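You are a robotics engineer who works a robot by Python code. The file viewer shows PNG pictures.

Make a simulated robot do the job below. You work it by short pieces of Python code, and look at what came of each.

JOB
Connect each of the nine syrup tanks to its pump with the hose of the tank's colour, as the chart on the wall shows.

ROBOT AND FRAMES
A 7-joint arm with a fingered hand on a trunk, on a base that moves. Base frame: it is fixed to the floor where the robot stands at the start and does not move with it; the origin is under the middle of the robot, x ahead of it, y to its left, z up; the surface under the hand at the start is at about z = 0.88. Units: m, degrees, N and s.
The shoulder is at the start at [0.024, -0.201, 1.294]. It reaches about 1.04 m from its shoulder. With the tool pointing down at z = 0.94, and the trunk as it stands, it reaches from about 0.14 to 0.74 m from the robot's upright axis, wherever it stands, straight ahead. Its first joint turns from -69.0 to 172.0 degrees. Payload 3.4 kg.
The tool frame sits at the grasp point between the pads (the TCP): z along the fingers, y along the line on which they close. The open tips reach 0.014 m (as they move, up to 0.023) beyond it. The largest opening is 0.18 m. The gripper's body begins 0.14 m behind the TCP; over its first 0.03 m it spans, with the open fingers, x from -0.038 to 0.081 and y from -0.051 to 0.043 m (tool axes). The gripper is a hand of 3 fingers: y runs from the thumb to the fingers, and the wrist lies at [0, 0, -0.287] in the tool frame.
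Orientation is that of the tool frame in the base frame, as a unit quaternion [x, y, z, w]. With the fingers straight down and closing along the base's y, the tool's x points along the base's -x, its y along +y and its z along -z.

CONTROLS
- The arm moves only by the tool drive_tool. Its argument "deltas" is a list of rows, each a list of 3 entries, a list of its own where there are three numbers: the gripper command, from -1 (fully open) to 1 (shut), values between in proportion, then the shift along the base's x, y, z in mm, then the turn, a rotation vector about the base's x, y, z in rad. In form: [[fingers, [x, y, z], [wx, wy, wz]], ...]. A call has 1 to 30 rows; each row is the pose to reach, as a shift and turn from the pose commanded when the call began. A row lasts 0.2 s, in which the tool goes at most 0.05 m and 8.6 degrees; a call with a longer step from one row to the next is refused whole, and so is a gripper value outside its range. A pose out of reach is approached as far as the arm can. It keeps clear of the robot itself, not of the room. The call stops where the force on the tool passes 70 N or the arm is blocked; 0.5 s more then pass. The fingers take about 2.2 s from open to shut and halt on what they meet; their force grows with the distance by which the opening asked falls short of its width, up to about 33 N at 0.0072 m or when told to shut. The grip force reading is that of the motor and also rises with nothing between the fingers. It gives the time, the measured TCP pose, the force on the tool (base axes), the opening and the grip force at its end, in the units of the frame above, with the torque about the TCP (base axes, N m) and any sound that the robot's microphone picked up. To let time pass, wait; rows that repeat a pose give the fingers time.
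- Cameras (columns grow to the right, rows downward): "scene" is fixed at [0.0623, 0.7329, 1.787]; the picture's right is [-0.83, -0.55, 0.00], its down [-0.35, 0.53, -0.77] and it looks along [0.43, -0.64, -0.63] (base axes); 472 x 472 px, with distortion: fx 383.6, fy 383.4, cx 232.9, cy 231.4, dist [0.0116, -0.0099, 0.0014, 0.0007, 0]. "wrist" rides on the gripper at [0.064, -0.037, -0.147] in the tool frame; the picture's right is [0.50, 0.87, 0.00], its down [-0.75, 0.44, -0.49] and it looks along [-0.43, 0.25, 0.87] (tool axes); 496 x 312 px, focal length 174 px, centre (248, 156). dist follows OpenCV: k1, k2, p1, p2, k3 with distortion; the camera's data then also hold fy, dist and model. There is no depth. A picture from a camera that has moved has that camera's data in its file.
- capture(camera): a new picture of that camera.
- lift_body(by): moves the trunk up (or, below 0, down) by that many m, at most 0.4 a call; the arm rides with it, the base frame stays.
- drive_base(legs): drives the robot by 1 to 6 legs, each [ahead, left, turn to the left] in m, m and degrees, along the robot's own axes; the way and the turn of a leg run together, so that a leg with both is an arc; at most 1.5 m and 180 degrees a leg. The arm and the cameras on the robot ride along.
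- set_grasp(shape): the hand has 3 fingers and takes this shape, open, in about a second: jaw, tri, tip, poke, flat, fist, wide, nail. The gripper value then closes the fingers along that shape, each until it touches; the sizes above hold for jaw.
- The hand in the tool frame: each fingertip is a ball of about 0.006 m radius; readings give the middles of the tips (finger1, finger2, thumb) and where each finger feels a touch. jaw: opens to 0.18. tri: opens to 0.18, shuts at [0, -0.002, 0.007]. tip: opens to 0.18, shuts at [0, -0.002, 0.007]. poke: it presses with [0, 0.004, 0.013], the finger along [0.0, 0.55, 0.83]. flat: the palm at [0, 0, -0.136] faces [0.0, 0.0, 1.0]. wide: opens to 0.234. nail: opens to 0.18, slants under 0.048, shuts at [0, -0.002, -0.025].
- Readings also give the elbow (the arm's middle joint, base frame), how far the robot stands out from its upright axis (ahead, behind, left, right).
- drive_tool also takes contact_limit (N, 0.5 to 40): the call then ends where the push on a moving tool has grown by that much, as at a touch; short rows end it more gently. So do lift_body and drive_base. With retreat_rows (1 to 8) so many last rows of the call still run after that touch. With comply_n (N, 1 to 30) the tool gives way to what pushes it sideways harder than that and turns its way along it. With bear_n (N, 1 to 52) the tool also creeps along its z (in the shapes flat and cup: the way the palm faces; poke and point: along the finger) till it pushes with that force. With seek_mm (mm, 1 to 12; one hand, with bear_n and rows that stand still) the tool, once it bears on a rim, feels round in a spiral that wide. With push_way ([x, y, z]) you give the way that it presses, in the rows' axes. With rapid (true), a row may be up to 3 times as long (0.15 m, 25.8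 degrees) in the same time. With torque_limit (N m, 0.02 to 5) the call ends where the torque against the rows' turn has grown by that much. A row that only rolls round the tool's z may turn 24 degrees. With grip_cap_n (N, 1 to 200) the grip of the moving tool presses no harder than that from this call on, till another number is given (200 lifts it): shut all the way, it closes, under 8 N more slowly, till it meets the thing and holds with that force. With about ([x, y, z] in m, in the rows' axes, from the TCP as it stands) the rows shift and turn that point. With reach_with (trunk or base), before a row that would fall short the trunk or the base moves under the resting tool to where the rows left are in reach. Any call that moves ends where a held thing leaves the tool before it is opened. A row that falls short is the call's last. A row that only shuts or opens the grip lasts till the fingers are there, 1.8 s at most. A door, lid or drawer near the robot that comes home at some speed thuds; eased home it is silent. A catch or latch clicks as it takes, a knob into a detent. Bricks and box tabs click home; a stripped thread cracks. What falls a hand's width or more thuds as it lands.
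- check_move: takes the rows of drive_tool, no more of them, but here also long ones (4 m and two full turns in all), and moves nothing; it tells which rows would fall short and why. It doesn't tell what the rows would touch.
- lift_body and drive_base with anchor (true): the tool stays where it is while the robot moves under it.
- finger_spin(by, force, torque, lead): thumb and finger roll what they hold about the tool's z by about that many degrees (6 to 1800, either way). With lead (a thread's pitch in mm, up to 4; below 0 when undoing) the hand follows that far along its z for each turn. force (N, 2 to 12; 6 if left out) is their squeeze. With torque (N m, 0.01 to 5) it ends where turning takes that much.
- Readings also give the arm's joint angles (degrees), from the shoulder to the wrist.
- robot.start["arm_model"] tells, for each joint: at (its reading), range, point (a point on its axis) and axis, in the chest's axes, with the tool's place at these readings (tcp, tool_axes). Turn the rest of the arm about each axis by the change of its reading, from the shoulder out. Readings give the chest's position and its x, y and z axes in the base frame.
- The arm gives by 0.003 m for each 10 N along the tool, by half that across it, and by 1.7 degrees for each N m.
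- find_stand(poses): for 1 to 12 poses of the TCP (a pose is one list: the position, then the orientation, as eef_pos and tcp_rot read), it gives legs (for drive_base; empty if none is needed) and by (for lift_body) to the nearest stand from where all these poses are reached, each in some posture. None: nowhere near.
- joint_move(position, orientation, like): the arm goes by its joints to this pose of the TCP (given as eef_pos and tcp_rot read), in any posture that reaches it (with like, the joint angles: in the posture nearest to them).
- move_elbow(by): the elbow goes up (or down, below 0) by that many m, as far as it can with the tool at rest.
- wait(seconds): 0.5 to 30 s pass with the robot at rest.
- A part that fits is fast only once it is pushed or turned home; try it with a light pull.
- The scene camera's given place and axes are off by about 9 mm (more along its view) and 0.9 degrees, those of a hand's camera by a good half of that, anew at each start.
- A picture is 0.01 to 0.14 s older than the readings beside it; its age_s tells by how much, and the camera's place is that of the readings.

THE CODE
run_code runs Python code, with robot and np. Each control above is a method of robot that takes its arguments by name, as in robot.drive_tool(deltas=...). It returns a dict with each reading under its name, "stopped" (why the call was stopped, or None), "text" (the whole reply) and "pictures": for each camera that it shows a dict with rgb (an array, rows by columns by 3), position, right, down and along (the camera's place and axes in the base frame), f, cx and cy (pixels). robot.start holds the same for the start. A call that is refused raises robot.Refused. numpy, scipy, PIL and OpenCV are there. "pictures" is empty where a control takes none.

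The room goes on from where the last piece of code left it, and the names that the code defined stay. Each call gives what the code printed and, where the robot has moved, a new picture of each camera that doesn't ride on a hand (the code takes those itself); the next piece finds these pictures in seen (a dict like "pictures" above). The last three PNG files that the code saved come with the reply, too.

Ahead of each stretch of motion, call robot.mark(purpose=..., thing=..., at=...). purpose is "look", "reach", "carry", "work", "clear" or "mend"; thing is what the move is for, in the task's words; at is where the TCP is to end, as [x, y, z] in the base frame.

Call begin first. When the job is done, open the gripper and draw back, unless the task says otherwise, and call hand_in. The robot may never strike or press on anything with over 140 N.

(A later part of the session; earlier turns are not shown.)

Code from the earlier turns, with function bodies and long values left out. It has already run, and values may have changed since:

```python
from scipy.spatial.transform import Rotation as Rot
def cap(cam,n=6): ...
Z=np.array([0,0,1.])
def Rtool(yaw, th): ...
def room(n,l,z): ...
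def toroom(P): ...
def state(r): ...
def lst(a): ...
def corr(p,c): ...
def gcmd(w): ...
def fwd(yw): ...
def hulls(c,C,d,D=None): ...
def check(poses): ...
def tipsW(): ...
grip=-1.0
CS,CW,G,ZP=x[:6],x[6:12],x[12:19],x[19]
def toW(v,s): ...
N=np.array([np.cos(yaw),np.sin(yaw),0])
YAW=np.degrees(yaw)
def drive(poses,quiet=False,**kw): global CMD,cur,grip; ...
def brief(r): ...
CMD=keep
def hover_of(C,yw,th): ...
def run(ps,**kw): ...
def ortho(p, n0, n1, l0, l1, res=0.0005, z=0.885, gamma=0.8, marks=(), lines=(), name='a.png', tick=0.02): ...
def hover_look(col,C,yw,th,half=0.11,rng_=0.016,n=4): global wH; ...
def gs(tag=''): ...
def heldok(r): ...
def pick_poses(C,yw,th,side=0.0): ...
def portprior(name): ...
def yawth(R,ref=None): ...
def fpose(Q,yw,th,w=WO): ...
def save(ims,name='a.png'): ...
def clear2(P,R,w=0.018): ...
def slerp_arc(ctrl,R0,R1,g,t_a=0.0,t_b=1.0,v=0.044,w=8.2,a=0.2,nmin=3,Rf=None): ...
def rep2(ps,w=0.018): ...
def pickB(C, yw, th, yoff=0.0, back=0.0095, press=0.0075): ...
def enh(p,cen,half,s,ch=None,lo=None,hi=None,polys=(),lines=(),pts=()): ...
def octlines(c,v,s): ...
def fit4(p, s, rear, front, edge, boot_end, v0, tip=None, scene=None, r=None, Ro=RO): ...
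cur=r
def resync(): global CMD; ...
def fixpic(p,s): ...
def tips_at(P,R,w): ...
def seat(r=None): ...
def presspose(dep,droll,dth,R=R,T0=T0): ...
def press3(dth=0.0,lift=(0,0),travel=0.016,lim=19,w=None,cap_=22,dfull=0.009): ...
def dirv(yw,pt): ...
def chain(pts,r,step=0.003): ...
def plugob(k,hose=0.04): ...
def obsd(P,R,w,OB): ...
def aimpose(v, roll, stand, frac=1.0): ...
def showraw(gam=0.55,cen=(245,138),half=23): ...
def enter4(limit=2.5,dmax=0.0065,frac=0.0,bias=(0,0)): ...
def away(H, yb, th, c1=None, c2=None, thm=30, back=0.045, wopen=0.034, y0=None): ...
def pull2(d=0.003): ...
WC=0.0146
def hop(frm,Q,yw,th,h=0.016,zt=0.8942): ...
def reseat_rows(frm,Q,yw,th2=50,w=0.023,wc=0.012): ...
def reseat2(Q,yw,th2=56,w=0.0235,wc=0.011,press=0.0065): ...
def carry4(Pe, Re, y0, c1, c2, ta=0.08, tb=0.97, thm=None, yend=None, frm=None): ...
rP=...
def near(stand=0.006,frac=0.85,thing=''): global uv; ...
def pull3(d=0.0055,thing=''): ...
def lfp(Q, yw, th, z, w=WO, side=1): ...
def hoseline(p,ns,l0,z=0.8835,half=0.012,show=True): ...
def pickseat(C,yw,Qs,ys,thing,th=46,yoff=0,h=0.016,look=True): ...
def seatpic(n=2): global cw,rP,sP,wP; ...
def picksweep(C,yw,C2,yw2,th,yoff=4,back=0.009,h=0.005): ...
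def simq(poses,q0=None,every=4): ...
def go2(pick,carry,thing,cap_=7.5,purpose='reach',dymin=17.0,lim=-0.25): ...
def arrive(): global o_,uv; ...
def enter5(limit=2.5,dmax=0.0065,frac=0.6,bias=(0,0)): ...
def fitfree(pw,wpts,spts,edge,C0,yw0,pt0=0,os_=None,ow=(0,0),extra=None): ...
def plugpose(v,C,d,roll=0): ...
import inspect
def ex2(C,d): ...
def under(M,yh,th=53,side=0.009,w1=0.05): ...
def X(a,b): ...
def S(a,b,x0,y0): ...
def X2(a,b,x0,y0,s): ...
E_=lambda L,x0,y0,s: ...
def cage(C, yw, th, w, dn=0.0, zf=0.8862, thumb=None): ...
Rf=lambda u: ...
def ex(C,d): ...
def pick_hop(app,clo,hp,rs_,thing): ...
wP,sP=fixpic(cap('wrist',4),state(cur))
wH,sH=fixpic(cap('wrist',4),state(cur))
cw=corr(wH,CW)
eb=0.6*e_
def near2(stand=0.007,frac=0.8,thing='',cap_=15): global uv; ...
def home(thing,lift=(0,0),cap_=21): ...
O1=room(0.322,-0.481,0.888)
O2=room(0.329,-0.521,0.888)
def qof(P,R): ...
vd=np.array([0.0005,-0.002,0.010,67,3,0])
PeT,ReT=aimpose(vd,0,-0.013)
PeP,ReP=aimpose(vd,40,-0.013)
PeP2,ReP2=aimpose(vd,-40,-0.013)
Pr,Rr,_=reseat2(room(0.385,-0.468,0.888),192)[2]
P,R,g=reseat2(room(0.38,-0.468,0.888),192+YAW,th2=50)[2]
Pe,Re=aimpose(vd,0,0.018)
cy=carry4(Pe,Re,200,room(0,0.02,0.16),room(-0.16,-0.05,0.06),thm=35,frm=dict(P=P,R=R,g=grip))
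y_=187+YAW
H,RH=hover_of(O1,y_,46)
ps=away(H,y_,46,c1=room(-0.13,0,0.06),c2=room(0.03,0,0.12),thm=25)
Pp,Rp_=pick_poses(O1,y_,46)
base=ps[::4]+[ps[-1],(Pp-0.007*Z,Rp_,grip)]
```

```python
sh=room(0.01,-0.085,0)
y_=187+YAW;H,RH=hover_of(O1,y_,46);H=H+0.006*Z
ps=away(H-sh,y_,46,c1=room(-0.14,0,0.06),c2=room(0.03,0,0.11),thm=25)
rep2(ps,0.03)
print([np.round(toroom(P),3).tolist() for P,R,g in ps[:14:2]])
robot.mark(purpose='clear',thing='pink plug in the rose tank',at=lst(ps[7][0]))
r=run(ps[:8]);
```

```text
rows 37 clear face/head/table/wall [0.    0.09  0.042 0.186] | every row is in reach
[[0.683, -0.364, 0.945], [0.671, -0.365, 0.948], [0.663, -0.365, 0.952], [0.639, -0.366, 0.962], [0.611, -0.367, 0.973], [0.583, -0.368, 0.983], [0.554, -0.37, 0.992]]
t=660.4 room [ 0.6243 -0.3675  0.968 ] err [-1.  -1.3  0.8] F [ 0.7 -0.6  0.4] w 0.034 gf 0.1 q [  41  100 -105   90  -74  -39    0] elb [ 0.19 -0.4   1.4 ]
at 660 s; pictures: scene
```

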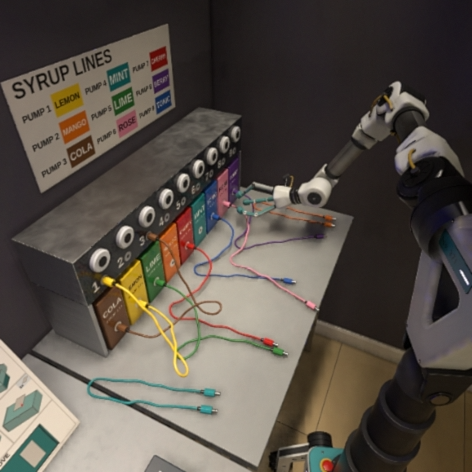

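```python
robot.mark(purpose='reach',thing='orange hose plug',at=lst(pick_poses(O1,y_,46)[0]))
r=run(ps[8:])
def step(sh,turn=0,**kw):
    global cur,CMD
    h=np.radians(cur['robot x, y, heading'][2]);a=sh[0]*np.cos(h)+sh[1]*np.sin(h);l_=-sh[0]*np.sin(h)+sh[1]*np.cos(h)
    s0=state(cur);cur=robot.drive_base(legs=[[float(a),float(l_),float(turn)]],**kw);s1=state(cur)
    CMD=dict(P=s1['P'],R=s1['R']@s0['R'].T@CMD['R']);resync();brief(cur);print(cur['robot x, y, heading'],toroom(np.r_[cur['robot x, y, heading'][:2],0]).round(3))
if not r['stopped']:
    step(sh)
    a=hover_look('o',O1,y_,46)
```

```text
t=666.6 room [ 0.3334 -0.3932  0.945 ] err [ 0.7  0.3 -0.7] F [-0.2 -0.8 -0.2] w 0.0651 gf 0.0 q [ 32  92 -67  93 101 -99  13] elb [ 0.24 -0.38  1.37]  
t=668.6 room [ 0.3443 -0.4803  0.9457] err [0.4 0.2 0.5] F [-0.2 -0.2 -0.7] w 0.0652 gf 0.1 q [ 32  92 -67  93 101 -99  13] elb [ 0.24 -0.47  1.37]  
[-0.0164, 0.0626, 30.2] [-0.007  0.064  0.   ]
(array([ 0.389 , -0.4241,  0.8881]), np.float64(193.00137306021801), 47) [ 0.3199 -0.4783  0.8881]
at 669 s; pictures: scene, a.png
```

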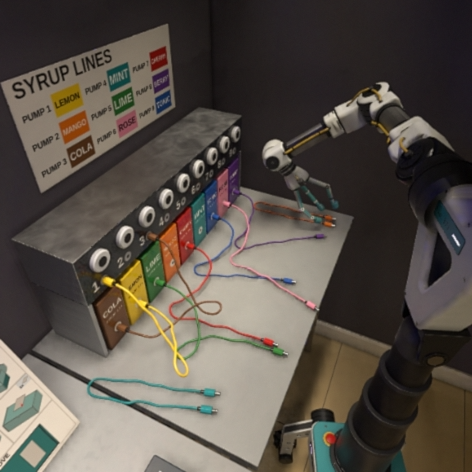

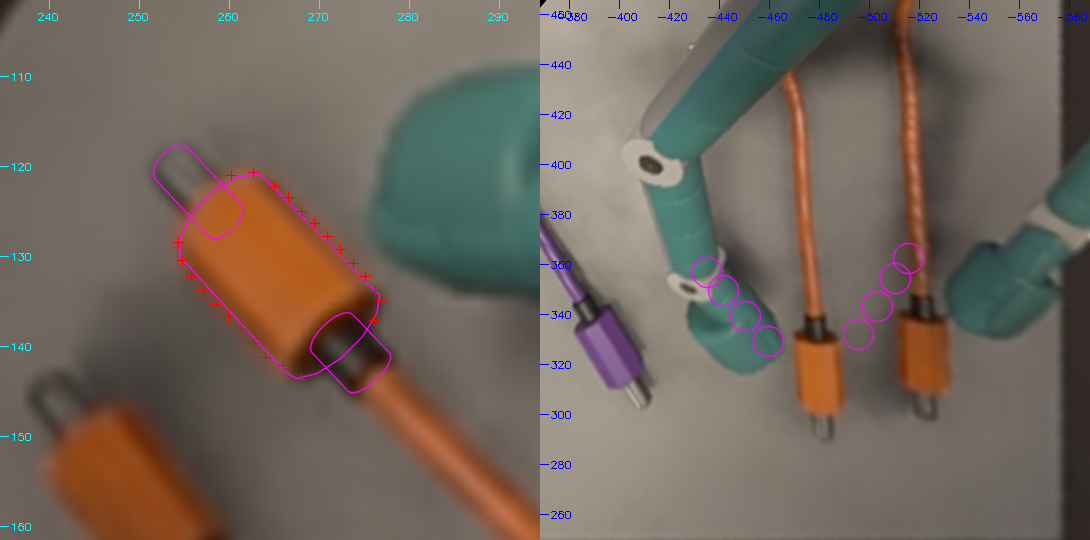

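```python
C,yw=a[0],a[1]
ns=np.arange(0.37,0.425,0.01);hl=hoseline(wH,ns,-0.516,z=0.884)
def pick_over(C,yw,Qs,ys,thing,th=45,yoff=3,back=0.0095,lift=0.04,over=0.02,zt=0.8945,side=0.0,dry=False):
    global eb
    e_=state(cur)['P']-CMD['P'];e_[2]=0;eb=0.6*e_
    app,clo=pickB(np.r_[C[:2],0.888]-eb,yw,th,yoff=yoff,back=back);frm=dict(P=clo[-1][0],R=clo[-1][1],g=clo[-1][2])
    P1,R1=fpose(np.r_[(Qs-eb)[:2],zt],ys,51,WC);P0=frm['P']
    hp=slerp_arc([P0,P0+lift*Z+0.1*(P1-P0),P1+0.7*lift*Z-over*fwd(ys)+side*fwd(ys+90),P1],frm['R'],R1,frm['g'],0.15,0.8,v=0.03,w=8,a=0.2,nmin=6)
    t=check(app+clo+hp);print(len(hp),min(clear2(P,R)[0] for P,R,g in hp).round(3),t.split('\nfingertips')[0][:200])
    if dry or 'every row' not in t: return hp
    robot.mark(purpose='reach',thing=thing,at=lst(clo[-1][0]))
    r=drive(app+clo,grip_cap_n=7.5);gs('closed');sz=seat();print('contact z',sz)
    if not r['stopped'] and heldok(r) and r['grip_force']>4 and sz[:2].mean()<1.8:
        robot.mark(purpose='carry',thing=thing+', rested on a hose to deepen the grip',at=lst(P1))
        r=drive(hp+[hp[-1]]);gs('on hose');print(seat())
    else: print('NOT WELL HELD')
    railpic(Qs)
def railpic(Qs):
    global wP,sP,rP,cw
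    wP,sP=fixpic(cap('wrist',2),state(cur));rP=cur;cw=corr(wP,CW);q=dict(wP);q['rgb']=255*(wP['rgb']/255)**0.6
    T=tipsW();m=toroom(T[:2].mean(0));print('finger mid',m.round(4))
    o=ortho(wP,m[0]-0.075,m[0]+0.085,m[1]-0.07,m[1]+0.07,res=0.0002,z=0.8835,marks=[(Qs,0.001),(T[:2].mean(0),0.002)]+[(t,0.006) for t in T[:2]],name=None,tick=0.01)
    save([enh(q,(245,138),23,19),o],'a.png')
Qs=room(0.392,np.interp(0.392,hl[:,0],hl[:,1]),0.888);ys=190+YAW
pick_over(C,yw,Qs,ys,'orange hose plug',th=44,yoff=4)
```

```text
[[ 0.37   -0.5207  0.0081  0.2775]
 [ 0.38   -0.5193  0.0078  0.2578]
 [ 0.39   -0.519   0.0084  0.2385]
 [ 0.4    -0.5182  0.0081  0.2328]
 [ 0.41   -0.5174  0.0081  0.2773]
 [ 0.42   -0.517   0.0075  0.2645]]
6 0.031 every row is in reach
t=671.3 room [ 0.328  -0.4761  0.8947] err [0.2 1.8 2.6] F [0.7 0.1 4.1] w 0.0227 gf 7.5 q [ 28  90 -70  93  99 -90  13] elb [ 0.25 -0.46  1.35]  
      touch [[0.0085, 0.005, 0.0063], [-0.0082, 0.0048, 0.0063], [0.0007, -0.012, 0.0098]] tips [[0.0134, 0.0049, 0.0056], [-0.0119, 0.0048, 0.0057], [-0.0011, -0.0134, 0.0045]]
   closed F y 4.8 halfx 12.7  T y -13.4  dy 18.2 dz -1.2 gf 7.5 touch [True, True, True]  W [0.8873 0.8873 0.9007]
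contact z [-1.3 -1.2  7.9]
t=673.3 room [ 0.3921 -0.5179  0.9094] err [-0.7  0.9  5.1] F [ 2.2  1.4 12.7] w 0.0208 gf 7.9 q [  34   76  -65   67   90 -109    0] elb [ 0.29 -0.42  1.28]  
      touch [[0.0094, 0.0032, 0.0066], [-0.0086, 0.0039, 0.0056], [0.0002, -0.0109, 0.008]] tips [[0.0137, 0.0027, 0.0056], [-0.0121, 0.0045, 0.0063], [0.0, -0.0145, 0.0057]]
   on hose F y 3.6 halfx 12.9  T y -14.5  dy 18.1 dz -0.2 gf 7.9 touch [True, True, True]  W [0.9038 0.9019 0.917 ]
[14.8 14.8 24.8]
finger mid [ 0.3896 -0.5175  0.9029]
at 673 s; pictures: scene, a.png
```

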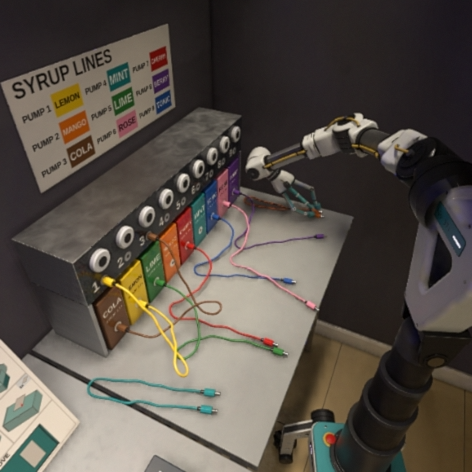

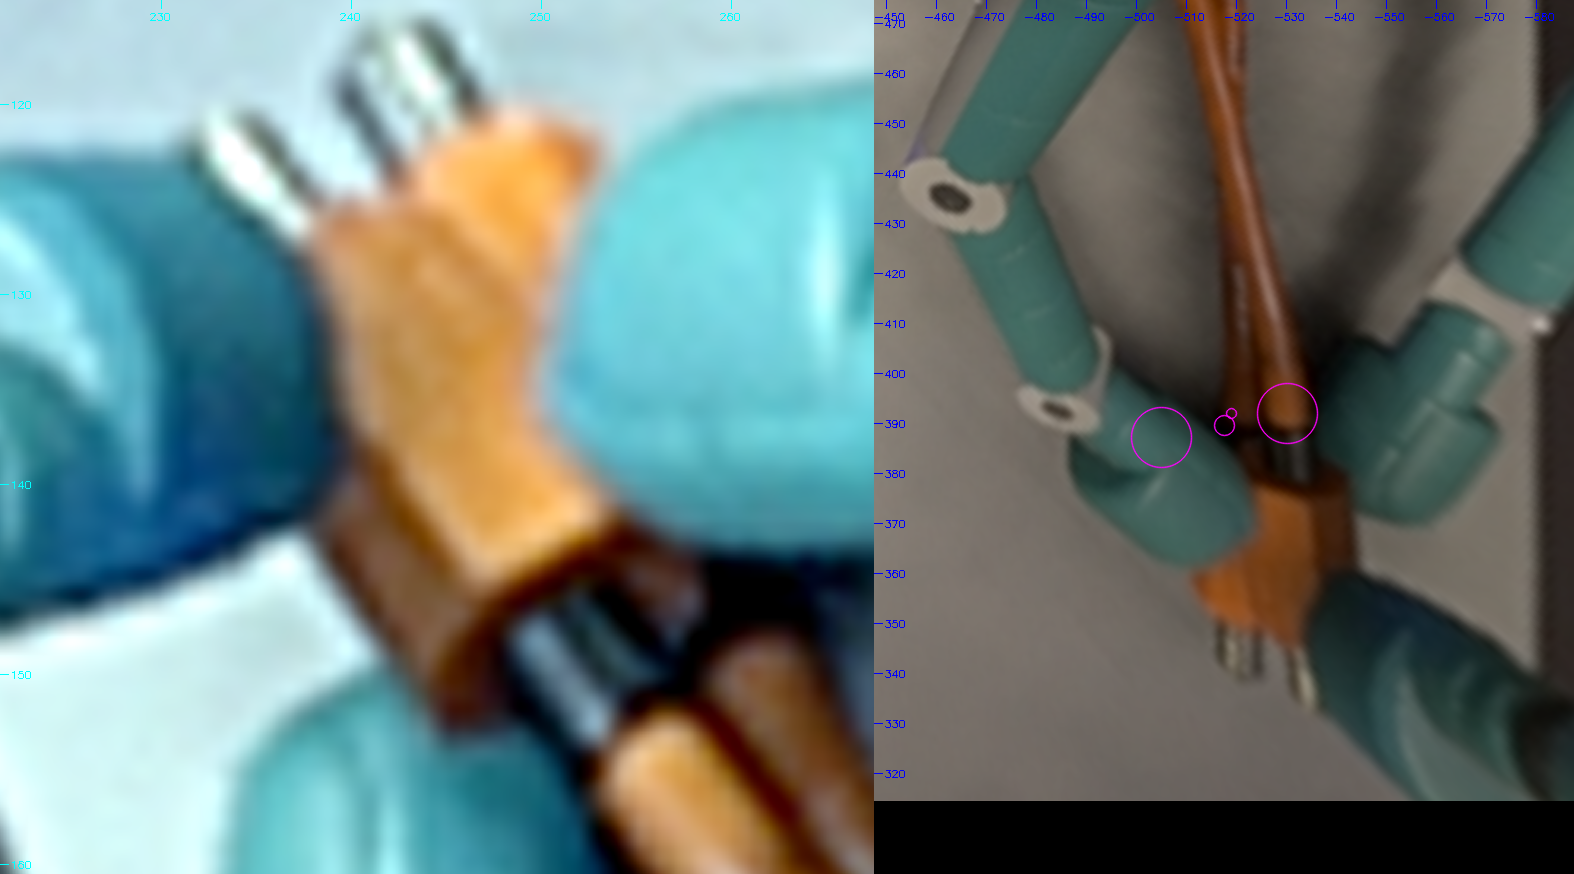

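```python
Q=Qs-0.0025*fwd(ys)-eb*0.6
def reseat3(Q,yw,zax,th2=56,w=0.0235,wc=0.011):
    P1,R1=fpose(np.r_[Q[:2],zax-0.0092],yw,th2,w);g=gcmd(w);gg=gcmd(wc)
    return [(P1+0.004*Z,R1,g),(P1+0.001*Z,R1,g),(P1,R1,gcmd(0.019)),(P1,R1,gg),(P1,R1,gg),(P1,R1,gg)]
rs_=[(CMD['P']+0.0045*Z,CMD['R'],grip)]+reseat3(Q,ys,0.904)
print([toroom(P).round(4).tolist() for P,R,g in rs_[:4]],check(rs_).split('\nfingertips')[0])
r=drive(rs_);gs('reseated');print(seat());railpic(Qs)
```

```text
[[0.3928, -0.5188, 0.9088], [0.395, -0.5184, 0.9103], [0.395, -0.5184, 0.9073], [0.395, -0.5184, 0.9063]] every row is in reach
t=675.2 room [ 0.3952 -0.5175  0.9072] err [0.2 0.8 0.9] F [-0.3  0.   1.8] w 0.0212 gf 7.4 q [  37   70  -66   59   87 -114   -3] elb [ 0.31 -0.4   1.26]  
      touch [[0.0099, 0.0038, 0.0045], [-0.0061, 0.0042, 0.0057], [0.0004, -0.0116, 0.0078]] tips [[0.0143, 0.0041, 0.0059], [-0.0107, 0.0037, 0.0059], [0.0002, -0.0161, 0.0059]]
   reseated F y 3.9 halfx 12.5  T y -16.1  dy 20.0 dz 0.0 gf 7.4 touch [True, True, True]  W [0.9005 0.9008 0.9172]
[13.5 12.5 24.4]
finger mid [ 0.3922 -0.5162  0.9007]
at 676 s; pictures: scene, a.png
```

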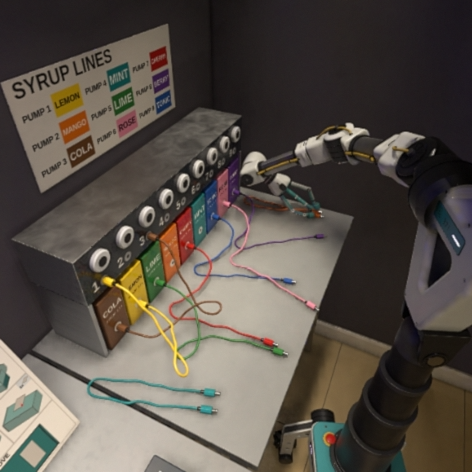

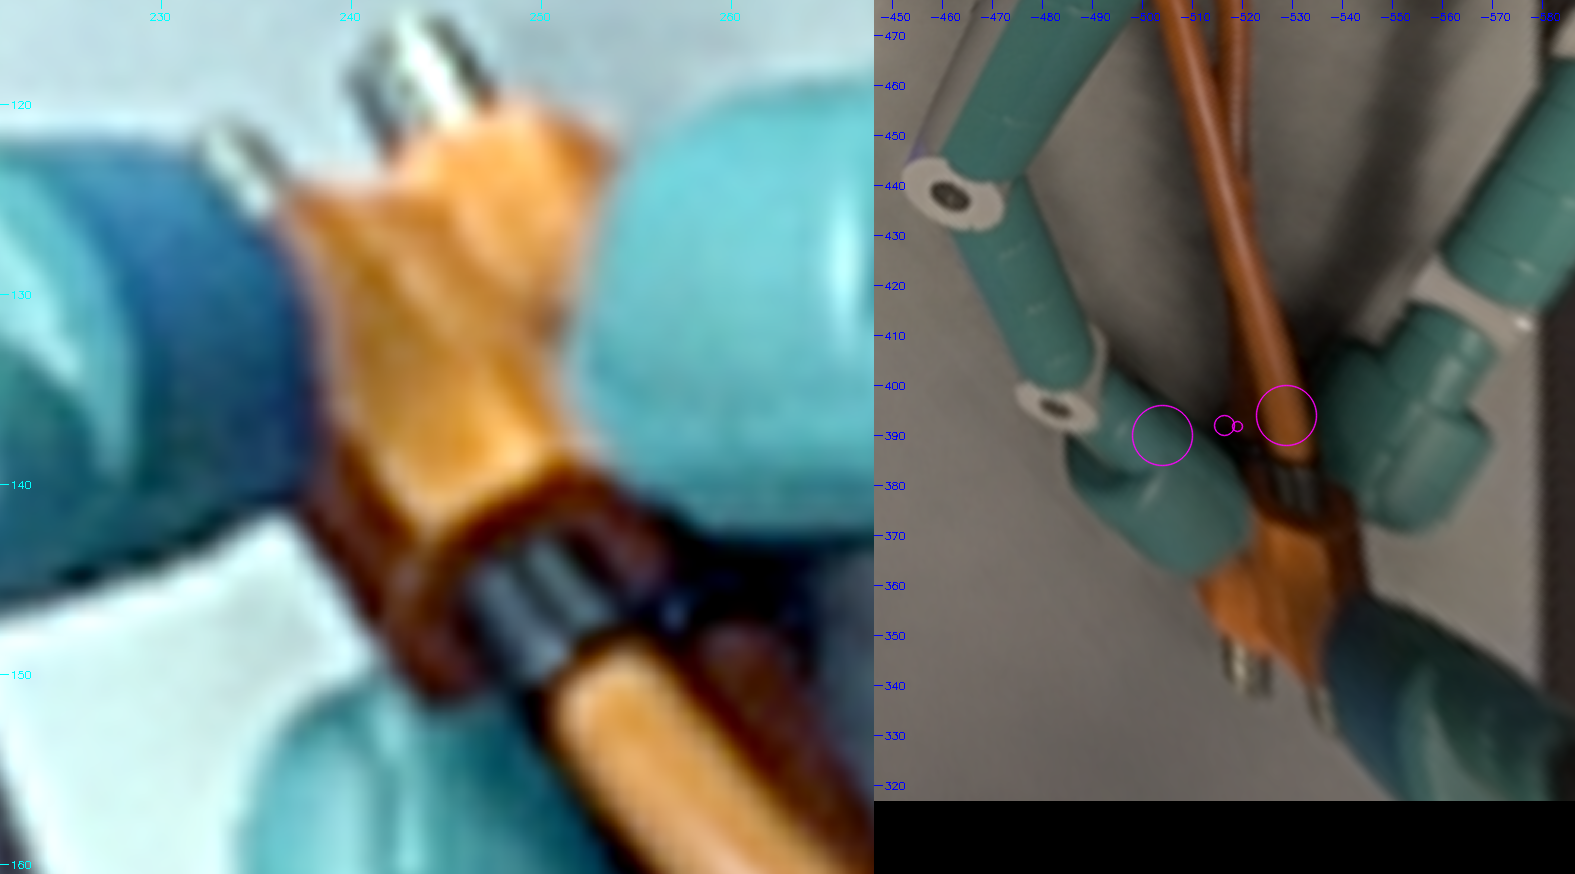

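```python
Q=Qs+0.001*fwd(ys)-eb*0.6
rs_=reseat3(Q,ys,0.8997,th2=55);rs_[0]=(rs_[0][0]+0.001*Z,)+rs_[0][1:]
print([toroom(P).round(4).tolist() for P,R,g in rs_[:4]],check(rs_).split('\nfingertips')[0])
r=drive(rs_);gs('reseated');print(seat());railpic(Qs)
```

```text
[[0.3913, -0.519, 0.907], [0.3913, -0.519, 0.903], [0.3913, -0.519, 0.902], [0.3913, -0.519, 0.902]] every row is in reach
t=682.7 room [ 0.391  -0.5192  0.907 ] err [-0.4 -0.2  5. ] F [-2.   0.1 13.8] w 0.0189 gf 0.1 q [  36   71  -66   60   87 -113   -3] elb [ 0.31 -0.41  1.26]  
      touch [[0.012, 0.0116, 0.0143], None, [-0.0003, -0.0128, 0.0093]] tips [[0.0138, 0.0085, 0.0069], [-0.0139, 0.0081, 0.0062], [-0.0002, -0.0167, 0.0079]]
   reseated F y 8.3 halfx 13.8  T y -16.7  dy 25.0 dz 1.4 gf 0.1 touch [True, False, True]  W [0.896  0.8969 0.9162]
None
finger mid [ 0.3903 -0.5194  0.8964]
at 683 s; pictures: scene, a.png
```

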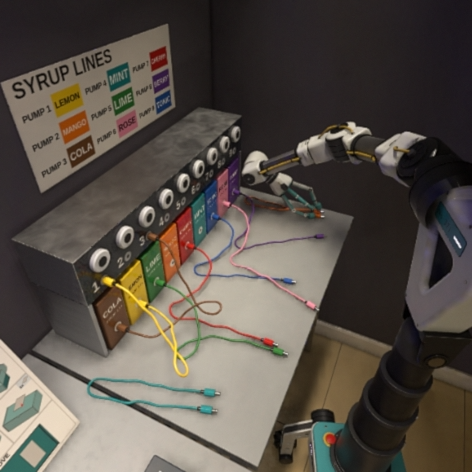

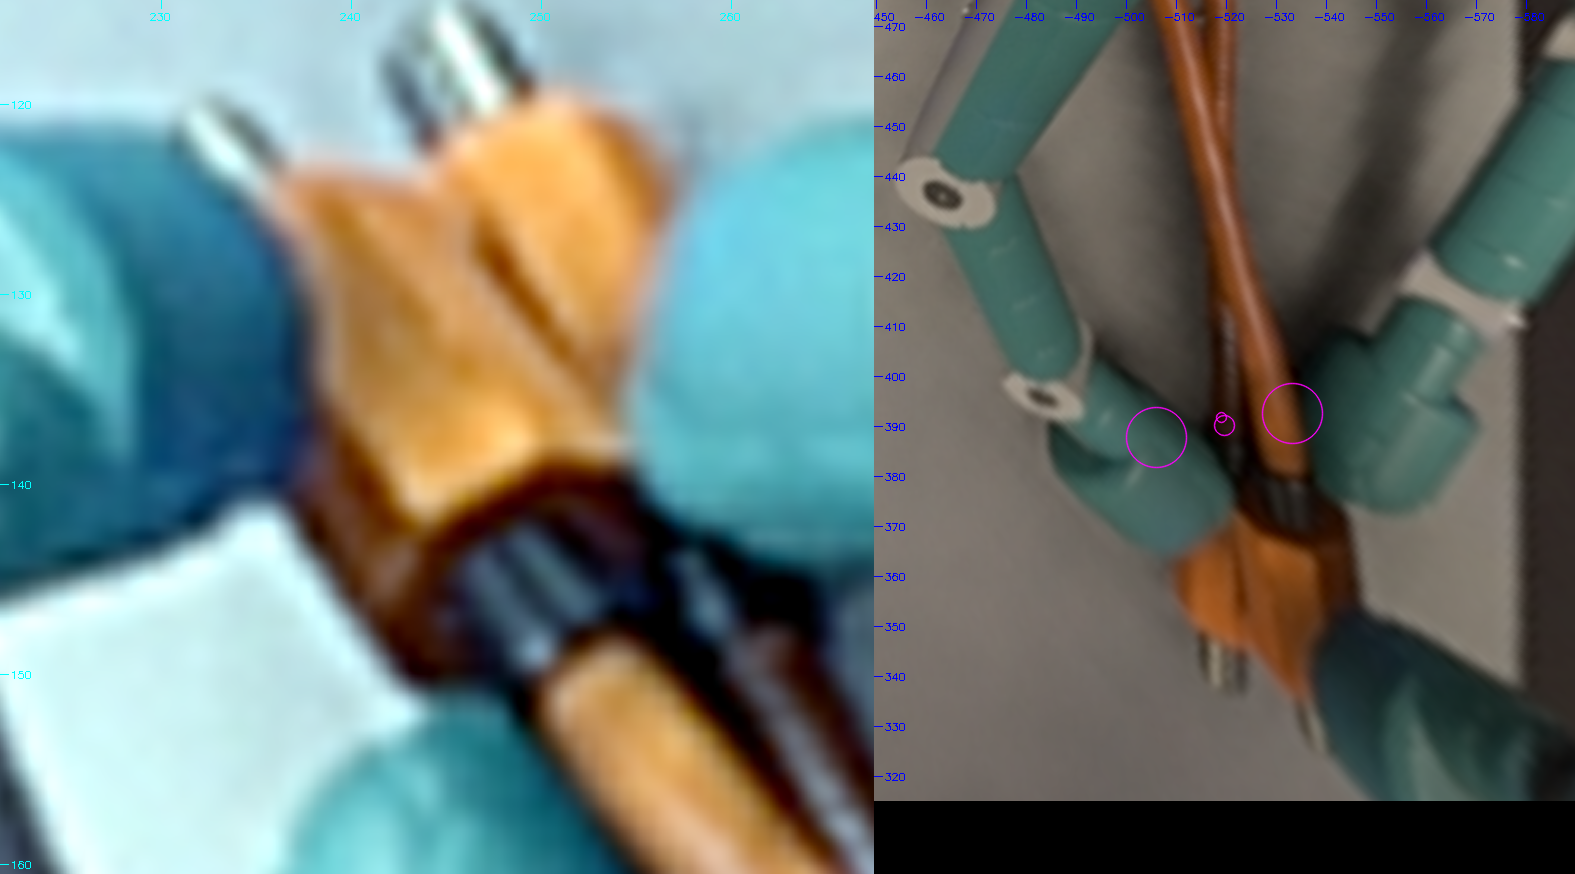

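```python
print(cur['text'])
v=fit4(wP,sP,{0:X(425,540),1:X(550,462),2:X(635,472)},{0:X(275,190)},[X(*e) for e in[(285,500),(340,590),(400,675),(440,690),(340,170),(430,182),(650,560)]],X(595,680),np.r_[0,-0.005,0.012,55,0,0],tip=X(205,135))
C_,d_=toW(v,sP);print(toroom(C_).round(4));q=dict(wP);q['rgb']=255*(wP['rgb']/255)**0.6
save([enh(q,(245,138),23,19,lines=octlines(cw,v,sP),polys=hulls(cw,C_,d_)[1:])])
```

```text
time: 682.7
eef_pos: [0.4654, -0.4537, 0.907]
tcp_rot: [0.519, 0.718, -0.378, -0.27]
ft_force: [-2.0, -0.2, 13.8]
mean force: [-2.34, -0.05, 14.02]
moment: [-0.07, 0.24, -0.01]
gripper_width: 0.0189
grip_force: 0.1
shape: tri
fingertips: [[0.0138, 0.0085, 0.0069], [-0.0139, 0.0081, 0.0062], [-0.0002, -0.0167, 0.0079]]
touch: [[0.012, 0.0116, 0.0143], -, [-0.0003, -0.0128, 0.0093]]
joint angles: [36.0, 71.1, -66.0, 59.5, 86.9, -113.0, -3.1]
elbow: [0.364, -0.3574, 1.2624]
joints allow a turn about the tool's z of: [170.0, -160.0]
trunk travel left (down, up): [-0.481, 0.061]
robot x, y, heading: [-0.0166, 0.0629, 30.2]
stands out: [0.456, 0.288, 0.266, 0.783]
chest position: [-0.0106, 0.0577, 1.3756]
chest axes: [[0.8651, 0.5016, -0.0029], [-0.5015, 0.8651, 0.0041], [0.0046, -0.0021, 1.0]]
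v [ 0.0001 -0.005   0.0162 53.8753  5.0595  5.1655] sd [0.5 0.3 1.1 0.9 0.7 2. ] 
res [ 2.1 -2.7  1.   0.1  1.   1.1 -3.9  1.8 -0.7 -0.8 -0.7  0.4 -0.8 -0.   0.2 -0.8  0.7  2.4 -1.   0.   1.2  0.2 -0.1]
along [-14.3 -17.1   0. ] above [-5.5 -4.7 14.3] side [ 13.8 -13.8  -1.5] tip px [233.1 121.3] dir [-0.997 -0.08   0.024] tip rel [-357.3 -519.   -38. ]
[ 0.3748 -0.5214  0.9017]
at 683 s; pictures: a.png
```

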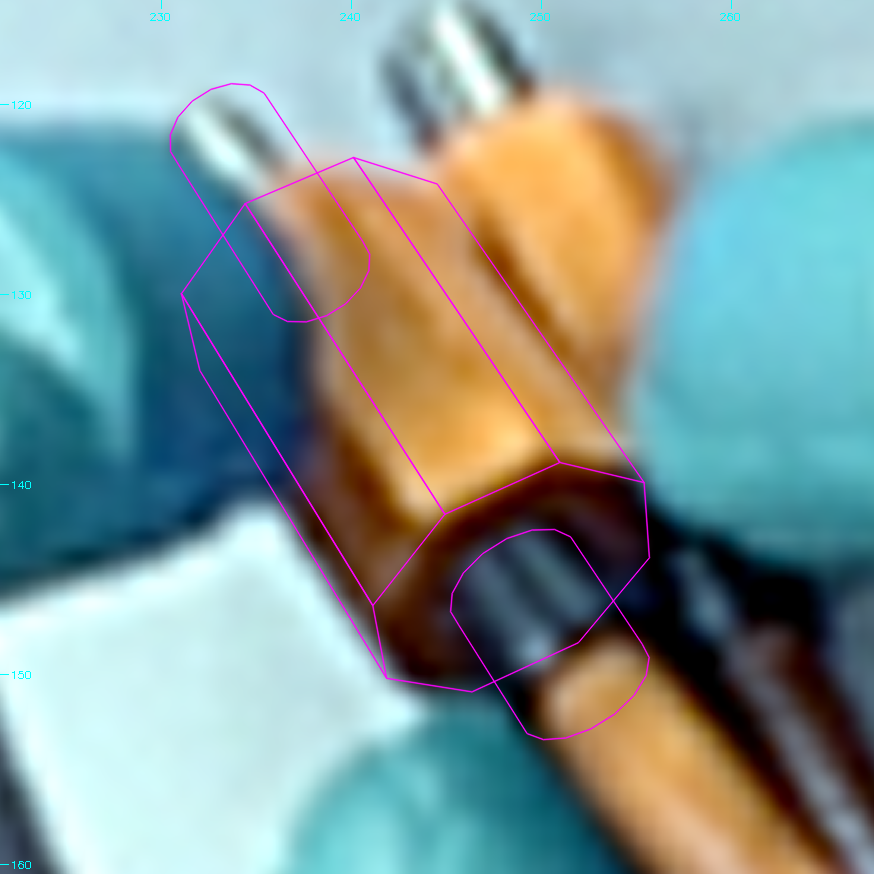

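```python
s=state(cur);R1=Rtool(ys-2,55);Pn=s['P']+0.006*fwd(ys)+0.0015*fwd(ys-90);Pn[:2]+=(CMD['P']-s['P'])[:2]*0.5;Pn[2]=0.9038
go=gcmd(0.0275);gg=gcmd(0.011);Pc=CMD['P'].copy()
rs_=[(Pc+0.005*Z,CMD['R'],go),(0.5*(Pc+Pn)+0.004*Z,R1,go),(Pn+0.001*Z,R1,go),(Pn,R1,gcmd(0.021)),(Pn,R1,gg),(Pn,R1,gg)]
print(check(rs_).split('\nfingertips')[0])
r=drive(rs_,grip_cap_n=9);gs('reseated');print(seat());railpic(Qs)
```

```text
every row is in reach
t=685.0 room [ 0.3866 -0.5177  0.9058] err [1.7 1.  2. ] F [2.5 0.8 7.1] w 0.0246 gf 8.5 q [  35   72  -65   61   89 -112   -2] elb [ 0.3  -0.41  1.27]  
      touch [[0.0111, 0.0079, 0.0091], [-0.0074, 0.0036, 0.0042], [-0.0001, -0.0134, 0.0082]] tips [[0.0121, 0.0063, 0.006], [-0.0112, 0.0058, 0.0055], [0.0001, -0.0168, 0.0063]]
   reseated F y 6.0 halfx 11.6  T y -16.8  dy 22.9 dz 0.5 gf 8.5 touch [True, True, True]  W [0.8972 0.8979 0.916 ]
[ 6.1 12.5 24.1]
finger mid [ 0.3854 -0.5174  0.8975]
at 685 s; pictures: scene, a.png
```

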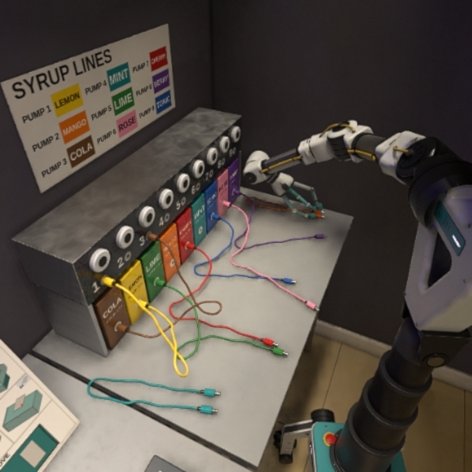

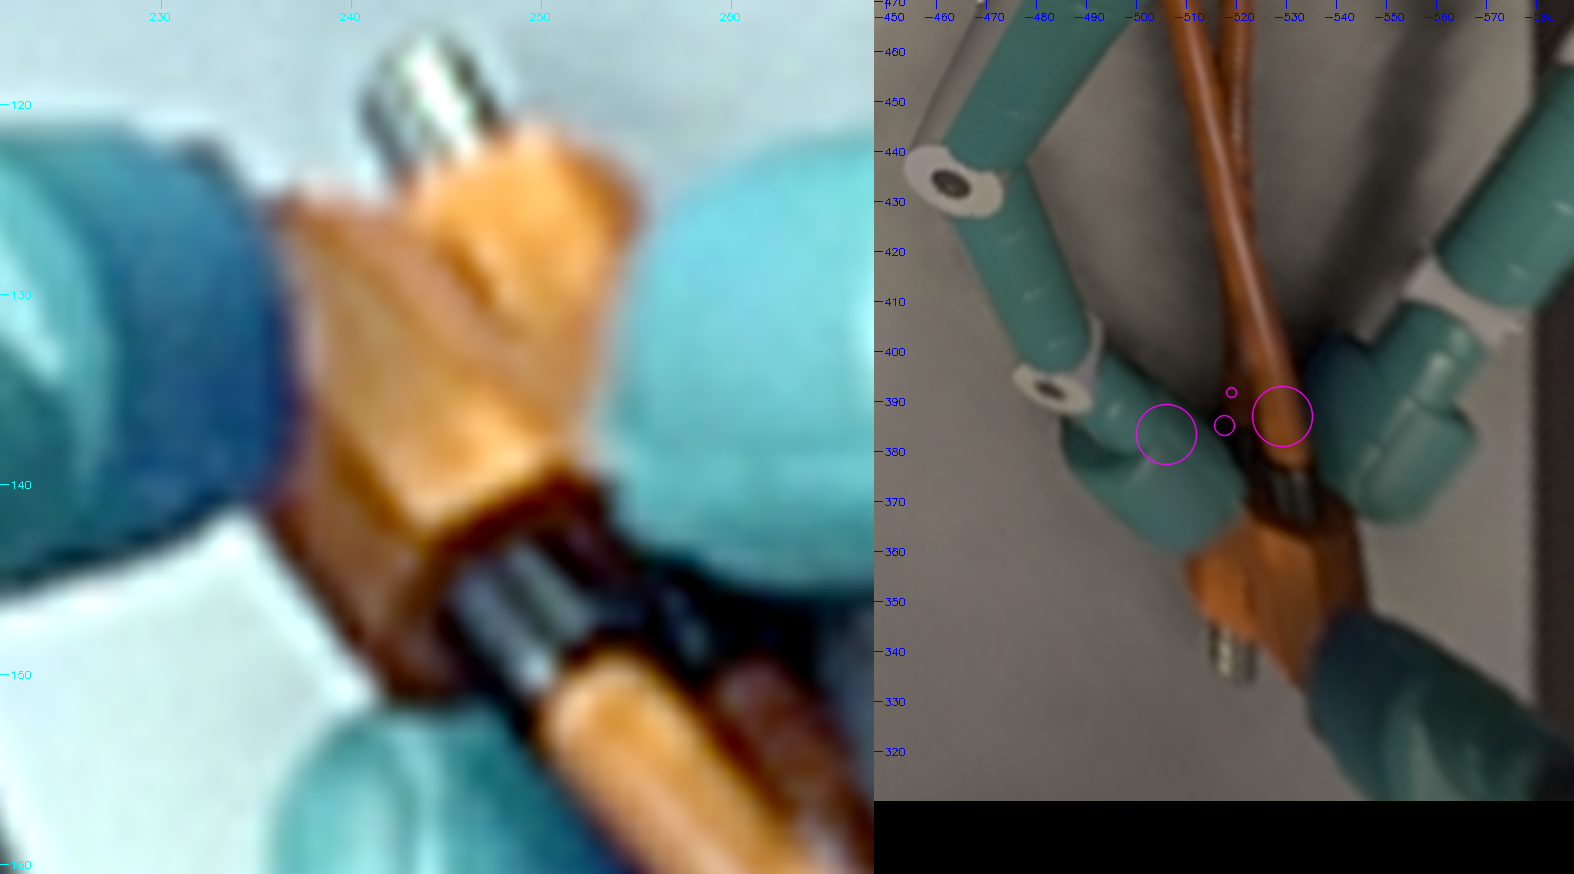

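```python
v=fit4(wP,sP,{0:X(430,535),1:X(560,462)},{},[X(*e) for e in[(250,510),(315,600),(380,685),(425,703),(300,192),(380,205),(470,290),(620,520)]],X(592,692),v,tip=X(195,175))
C_,d_=toW(v,sP);print(toroom(C_).round(4));q=dict(wP);q['rgb']=255*(wP['rgb']/255)**0.6
ray_=C_-cw['position'];C2=C_+ray_*(0.9035-C_[2])/ray_[2];T=tipsW();print('if z=.9035',toroom(C2).round(4),'along',((T-C2)@d_*1e3).round(1),'side',((T-C2)@np.cross(d_,Z)*1e3).round(1))
save([enh(q,(245,138),23,19,lines=octlines(cw,v,sP),polys=hulls(cw,C_,d_)[1:])])
```

```text
v [-0.0007 -0.0055  0.0142 54.2138  0.8501  1.3666] sd [0.5 0.3 1.3 0.9 0.7 2.7] 
res [ 0.2 -1.2 -1.5  0.5  0.  -0.2 -0.7 -0.4  0.5 -0.4 -0.3 -2.2 -0.6  0.3 -0.7 -0.1  0.2  0.9  0.  -0.1]
along [-13.4 -13.8   0.2] above [-4.8 -4.1 13.8] side [ 11.8 -11.5  -0.4] tip px [231.5 123.7] dir [-0.992 -0.126  0.014] tip rel [-360.  -519.3  -37.6]
[ 0.372  -0.5204  0.9025]
if z=.9035 [ 0.3729 -0.5197  0.9035] along [-12.5 -13.    1.1] side [ 12.3 -11.    0.2]
at 685 s; pictures: a.png
```

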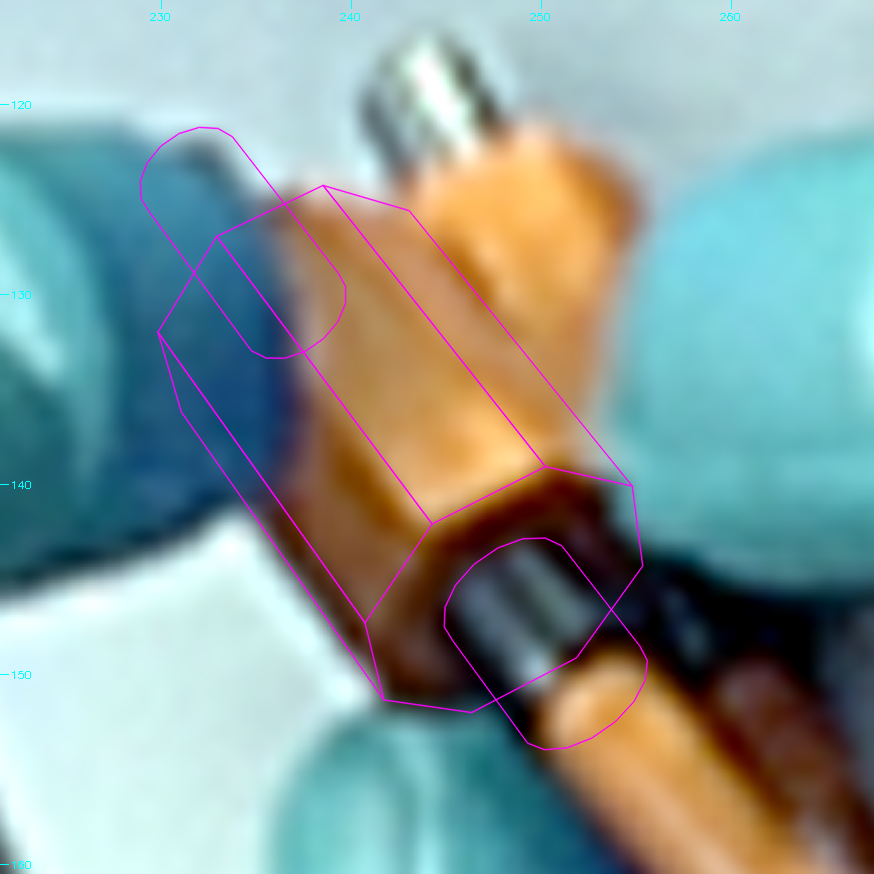

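```python
Pc=CMD['P'].copy();R1=CMD['R'];Pn=Pc+0.0075*fwd(ys)+0.0005*fwd(ys-90)
rs_=[(Pc+0.0035*Z-0.001*fwd(ys),R1,go),(Pc+0.0035*Z,R1,go),(Pn+0.002*Z,R1,go),(Pn,R1,go),(Pn,R1,gcmd(0.021)),(Pn,R1,gg),(Pn,R1,gg)]
r=drive(rs_,grip_cap_n=9);gs('reseated');print(seat());railpic(Qs)
```

```text
t=687.4 room [ 0.3779 -0.5182  0.9043] err [0.3 1.3 0.5] F [0.6 1.4 4.1] w 0.0245 gf 8.8 q [  34   74  -65   63   90 -111   -1] elb [ 0.3  -0.42  1.27]  
      touch [[0.0104, 0.0087, 0.0112], [-0.006, 0.0061, 0.0084], [0.0001, -0.016, 0.0085]] tips [[0.013, 0.0063, 0.0057], [-0.0086, 0.0056, 0.0066], [0.0008, -0.0179, 0.0054]]
   reseated F y 5.9 halfx 10.8  T y -17.9  dy 23.8 dz -0.8 gf 8.8 touch [True, True, True]  W [0.8959 0.8959 0.9158]
[ 2.7  6.5 24.5]
finger mid [ 0.376  -0.5163  0.8959]
at 687 s; pictures: scene, a.png
```

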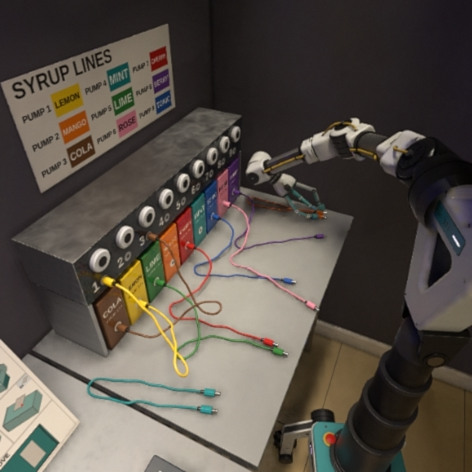

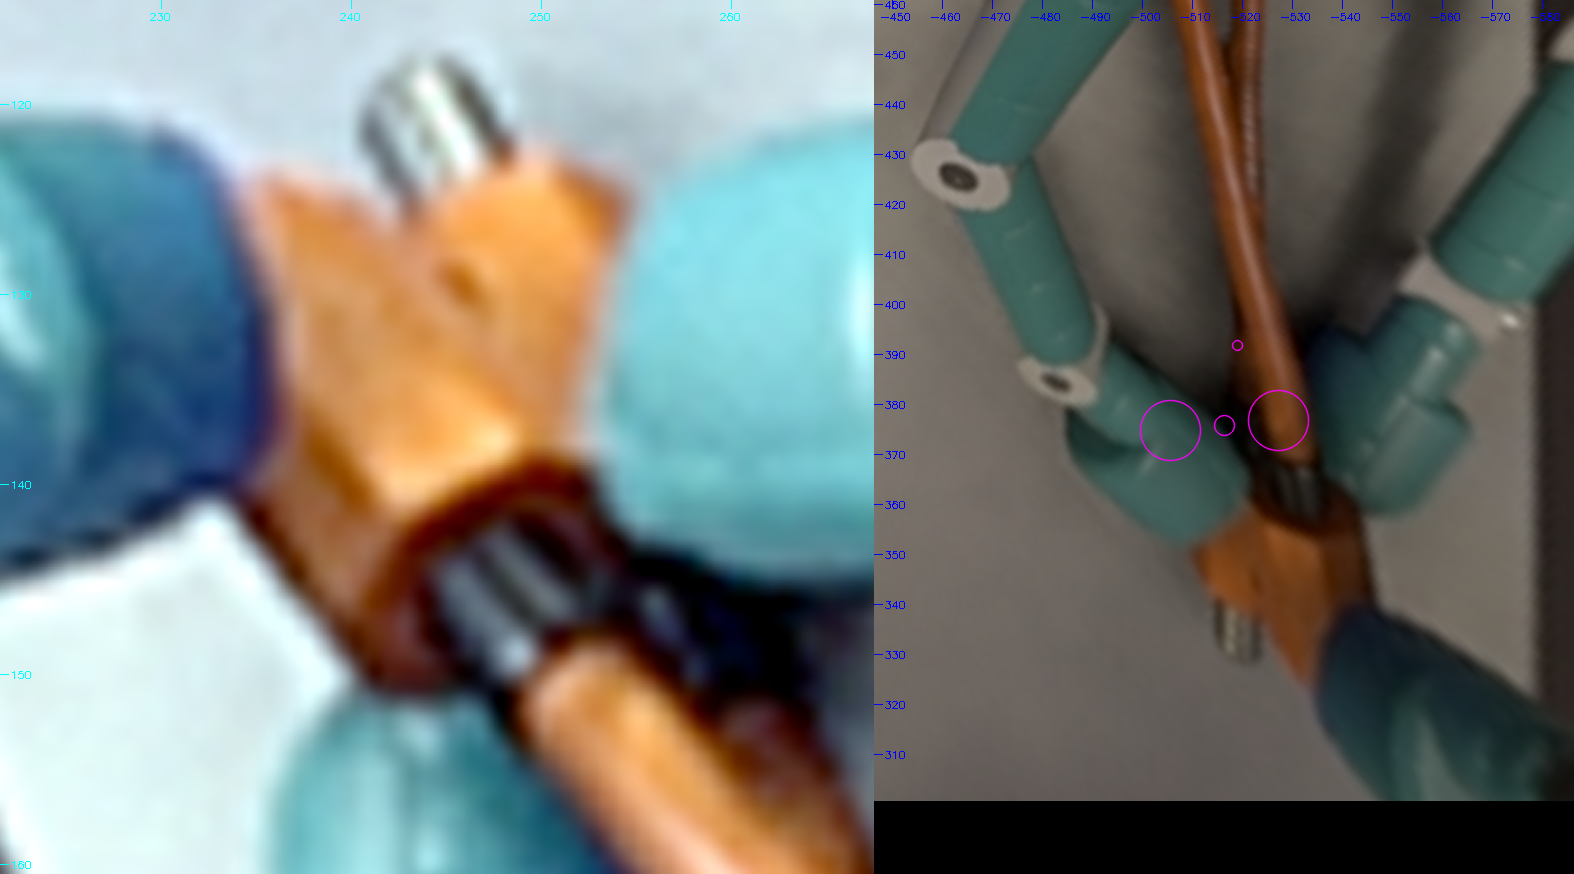

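```python
Pc=CMD['P'].copy();R2=Rtool(ys-2,52)
robot.mark(purpose='carry',thing='orange hose plug to the mango tank',at=lst(portprior('mango')-0.05*N))
r=drive([(Pc+0.003*Z,R1,gg),(Pc+0.008*Z,R1,gg),(Pc+0.015*Z-0.002*fwd(ys),R2,gg),(Pc+0.02*Z-0.003*fwd(ys),R2,gg),(Pc+0.02*Z-0.003*fwd(ys),R2,gg)],grip_cap_n=8);gs('lifted');seatpic()
```

```text
t=689.1 room [ 0.3805 -0.5174  0.9241] err [0.  1.6 0.3] F [ 0.3 -0.6 -0.8] w 0.0213 gf 5.0 q [  33   79  -64   70   92 -110    2] elb [ 0.29 -0.44  1.3 ]  
      touch [[0.0066, 0.0034, 0.0049], [-0.0047, 0.0027, 0.0041], [-0.0003, -0.0126, 0.0073]] tips [[0.0102, 0.0058, 0.0055], [-0.0081, 0.0067, 0.006], [0.0003, -0.0173, 0.0058]]
   lifted F y 6.2 halfx 9.2  T y -17.3  dy 23.6 dz 0.0 gf 5.0 touch [True, True, True]  W [0.9161 0.9151 0.9341]
at 690 s; pictures: scene, a.png
```

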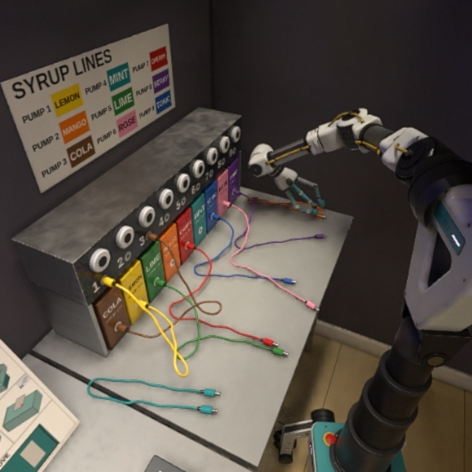

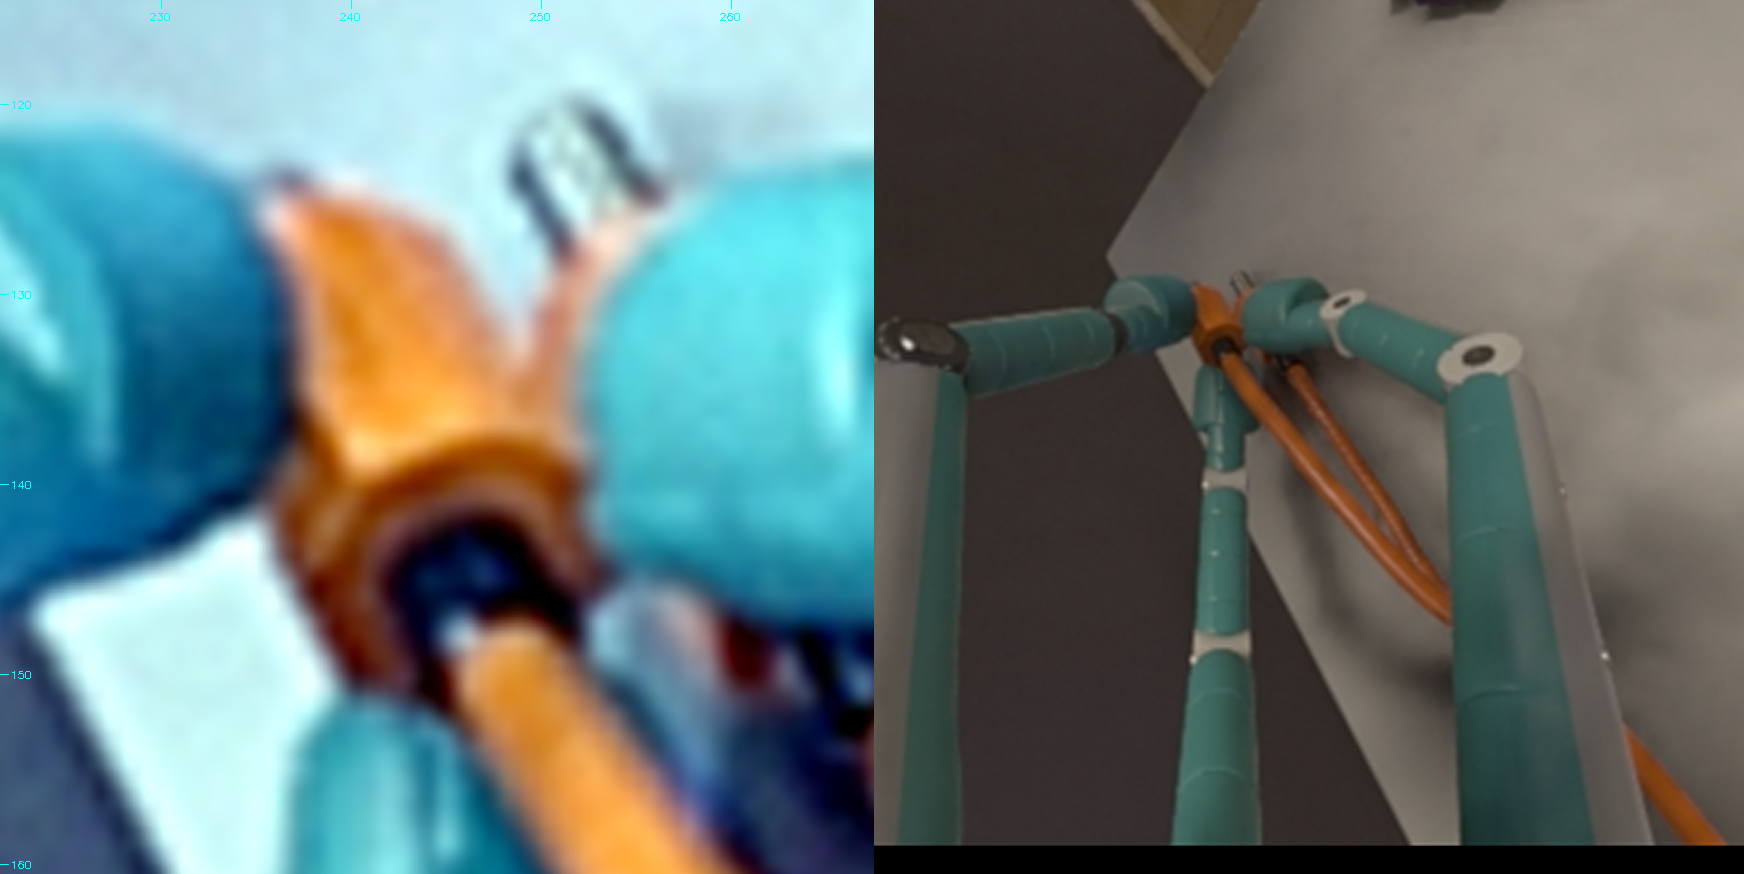

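```python
port=portprior('mango')
v=fit4(wP,sP,{0:X(352,478),1:X(470,435),2:X(585,455)},{},[X(*e) for e in[(272,510),(300,600),(345,680),(385,697),(310,192),(380,203),(445,235),(500,335),(605,570)]],X(510,665),np.r_[0,-0.005,0.012,66,3,0],tip=X(270,215))
C_,d_=toW(v,sP);q=dict(wP);q['rgb']=255*(wP['rgb']/255)**0.6
save([enh(q,(245,138),23,19,lines=octlines(cw,v,sP),polys=hulls(cw,C_,d_)[1:])])
Pe,Re=aimpose(v,0,0.022);print(toroom(Pe),yawth(Re,370))
RH_=chain([room(0.669,-0.093,0.9385),room(0.646,-0.091,0.9355),room(0.625,-0.083,0.928),room(0.607,-0.065,0.918),room(0.595,-0.035,0.905),room(0.597,0.0,0.893),room(0.61,0.04,0.885)],0.003)
cy=carry4(Pe,Re,197,room(-0.03,0.03,0.16),room(-0.20,-0.03,0.09),ta=0.08,tb=0.92,thm=38)
rep2(cy);print([round(float(obsd(P,R,0.018,RH_)),3) for P,R,g in cy[-8:]],[np.round(toroom(P),2).tolist() for P,R,g in cy[::4]])
```

```text
v [-0.0001 -0.0061  0.013  68.9508 -1.2467 -5.8164] sd [0.6 0.3 1.4 0.7 0.7 2.5] 
res [-0.1  0.7  0.1 -0.8 -0.3  0.2 -1.4  0.3 -0.2  0.9  1.3  0.1 -0.2 -0.8 -0.2 -0.1 -0.3 -0.3 -0.6 -0.2  0.4 -0.   0.9]
along [-11.5 -10.9  -2.7] above [-8.4 -9.4 13. ] side [ 8.9 -9.4 -0.8] tip px [235.6 125.6] dir [-0.943 -0.152 -0.296] tip rel [-363.8 -519.2  -27.3]
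[ 0.644  -0.0042  0.9393] (np.float64(367.504230410746), np.float64(68.95075597139841))
rows 34 clear face/head/table/wall [0.042 0.032 0.028 0.085] | would fall short: row 9, 10, 11 (row 9: joint 4, 6 at its end (1 is at the shoulder); short by 0.018 m and 5.0 degrees; another posture of the arm reaches the last pose; with reach_with the robot looks for a place from which the rows are in reach)
[0.058, 0.043, 0.032, 0.023, 0.015, 0.012, 0.01, 0.009] [[0.38, -0.52, 0.93], [0.38, -0.5, 0.96], [0.38, -0.44, 1.0], [0.4, -0.36, 1.02], [0.43, -0.26, 1.03], [0.47, -0.16, 1.01], [0.53, -0.08, 0.99], [0.6, -0.02, 0.96], [0.64, -0.0, 0.94]]
at 692 s; pictures: scene, a.png
```

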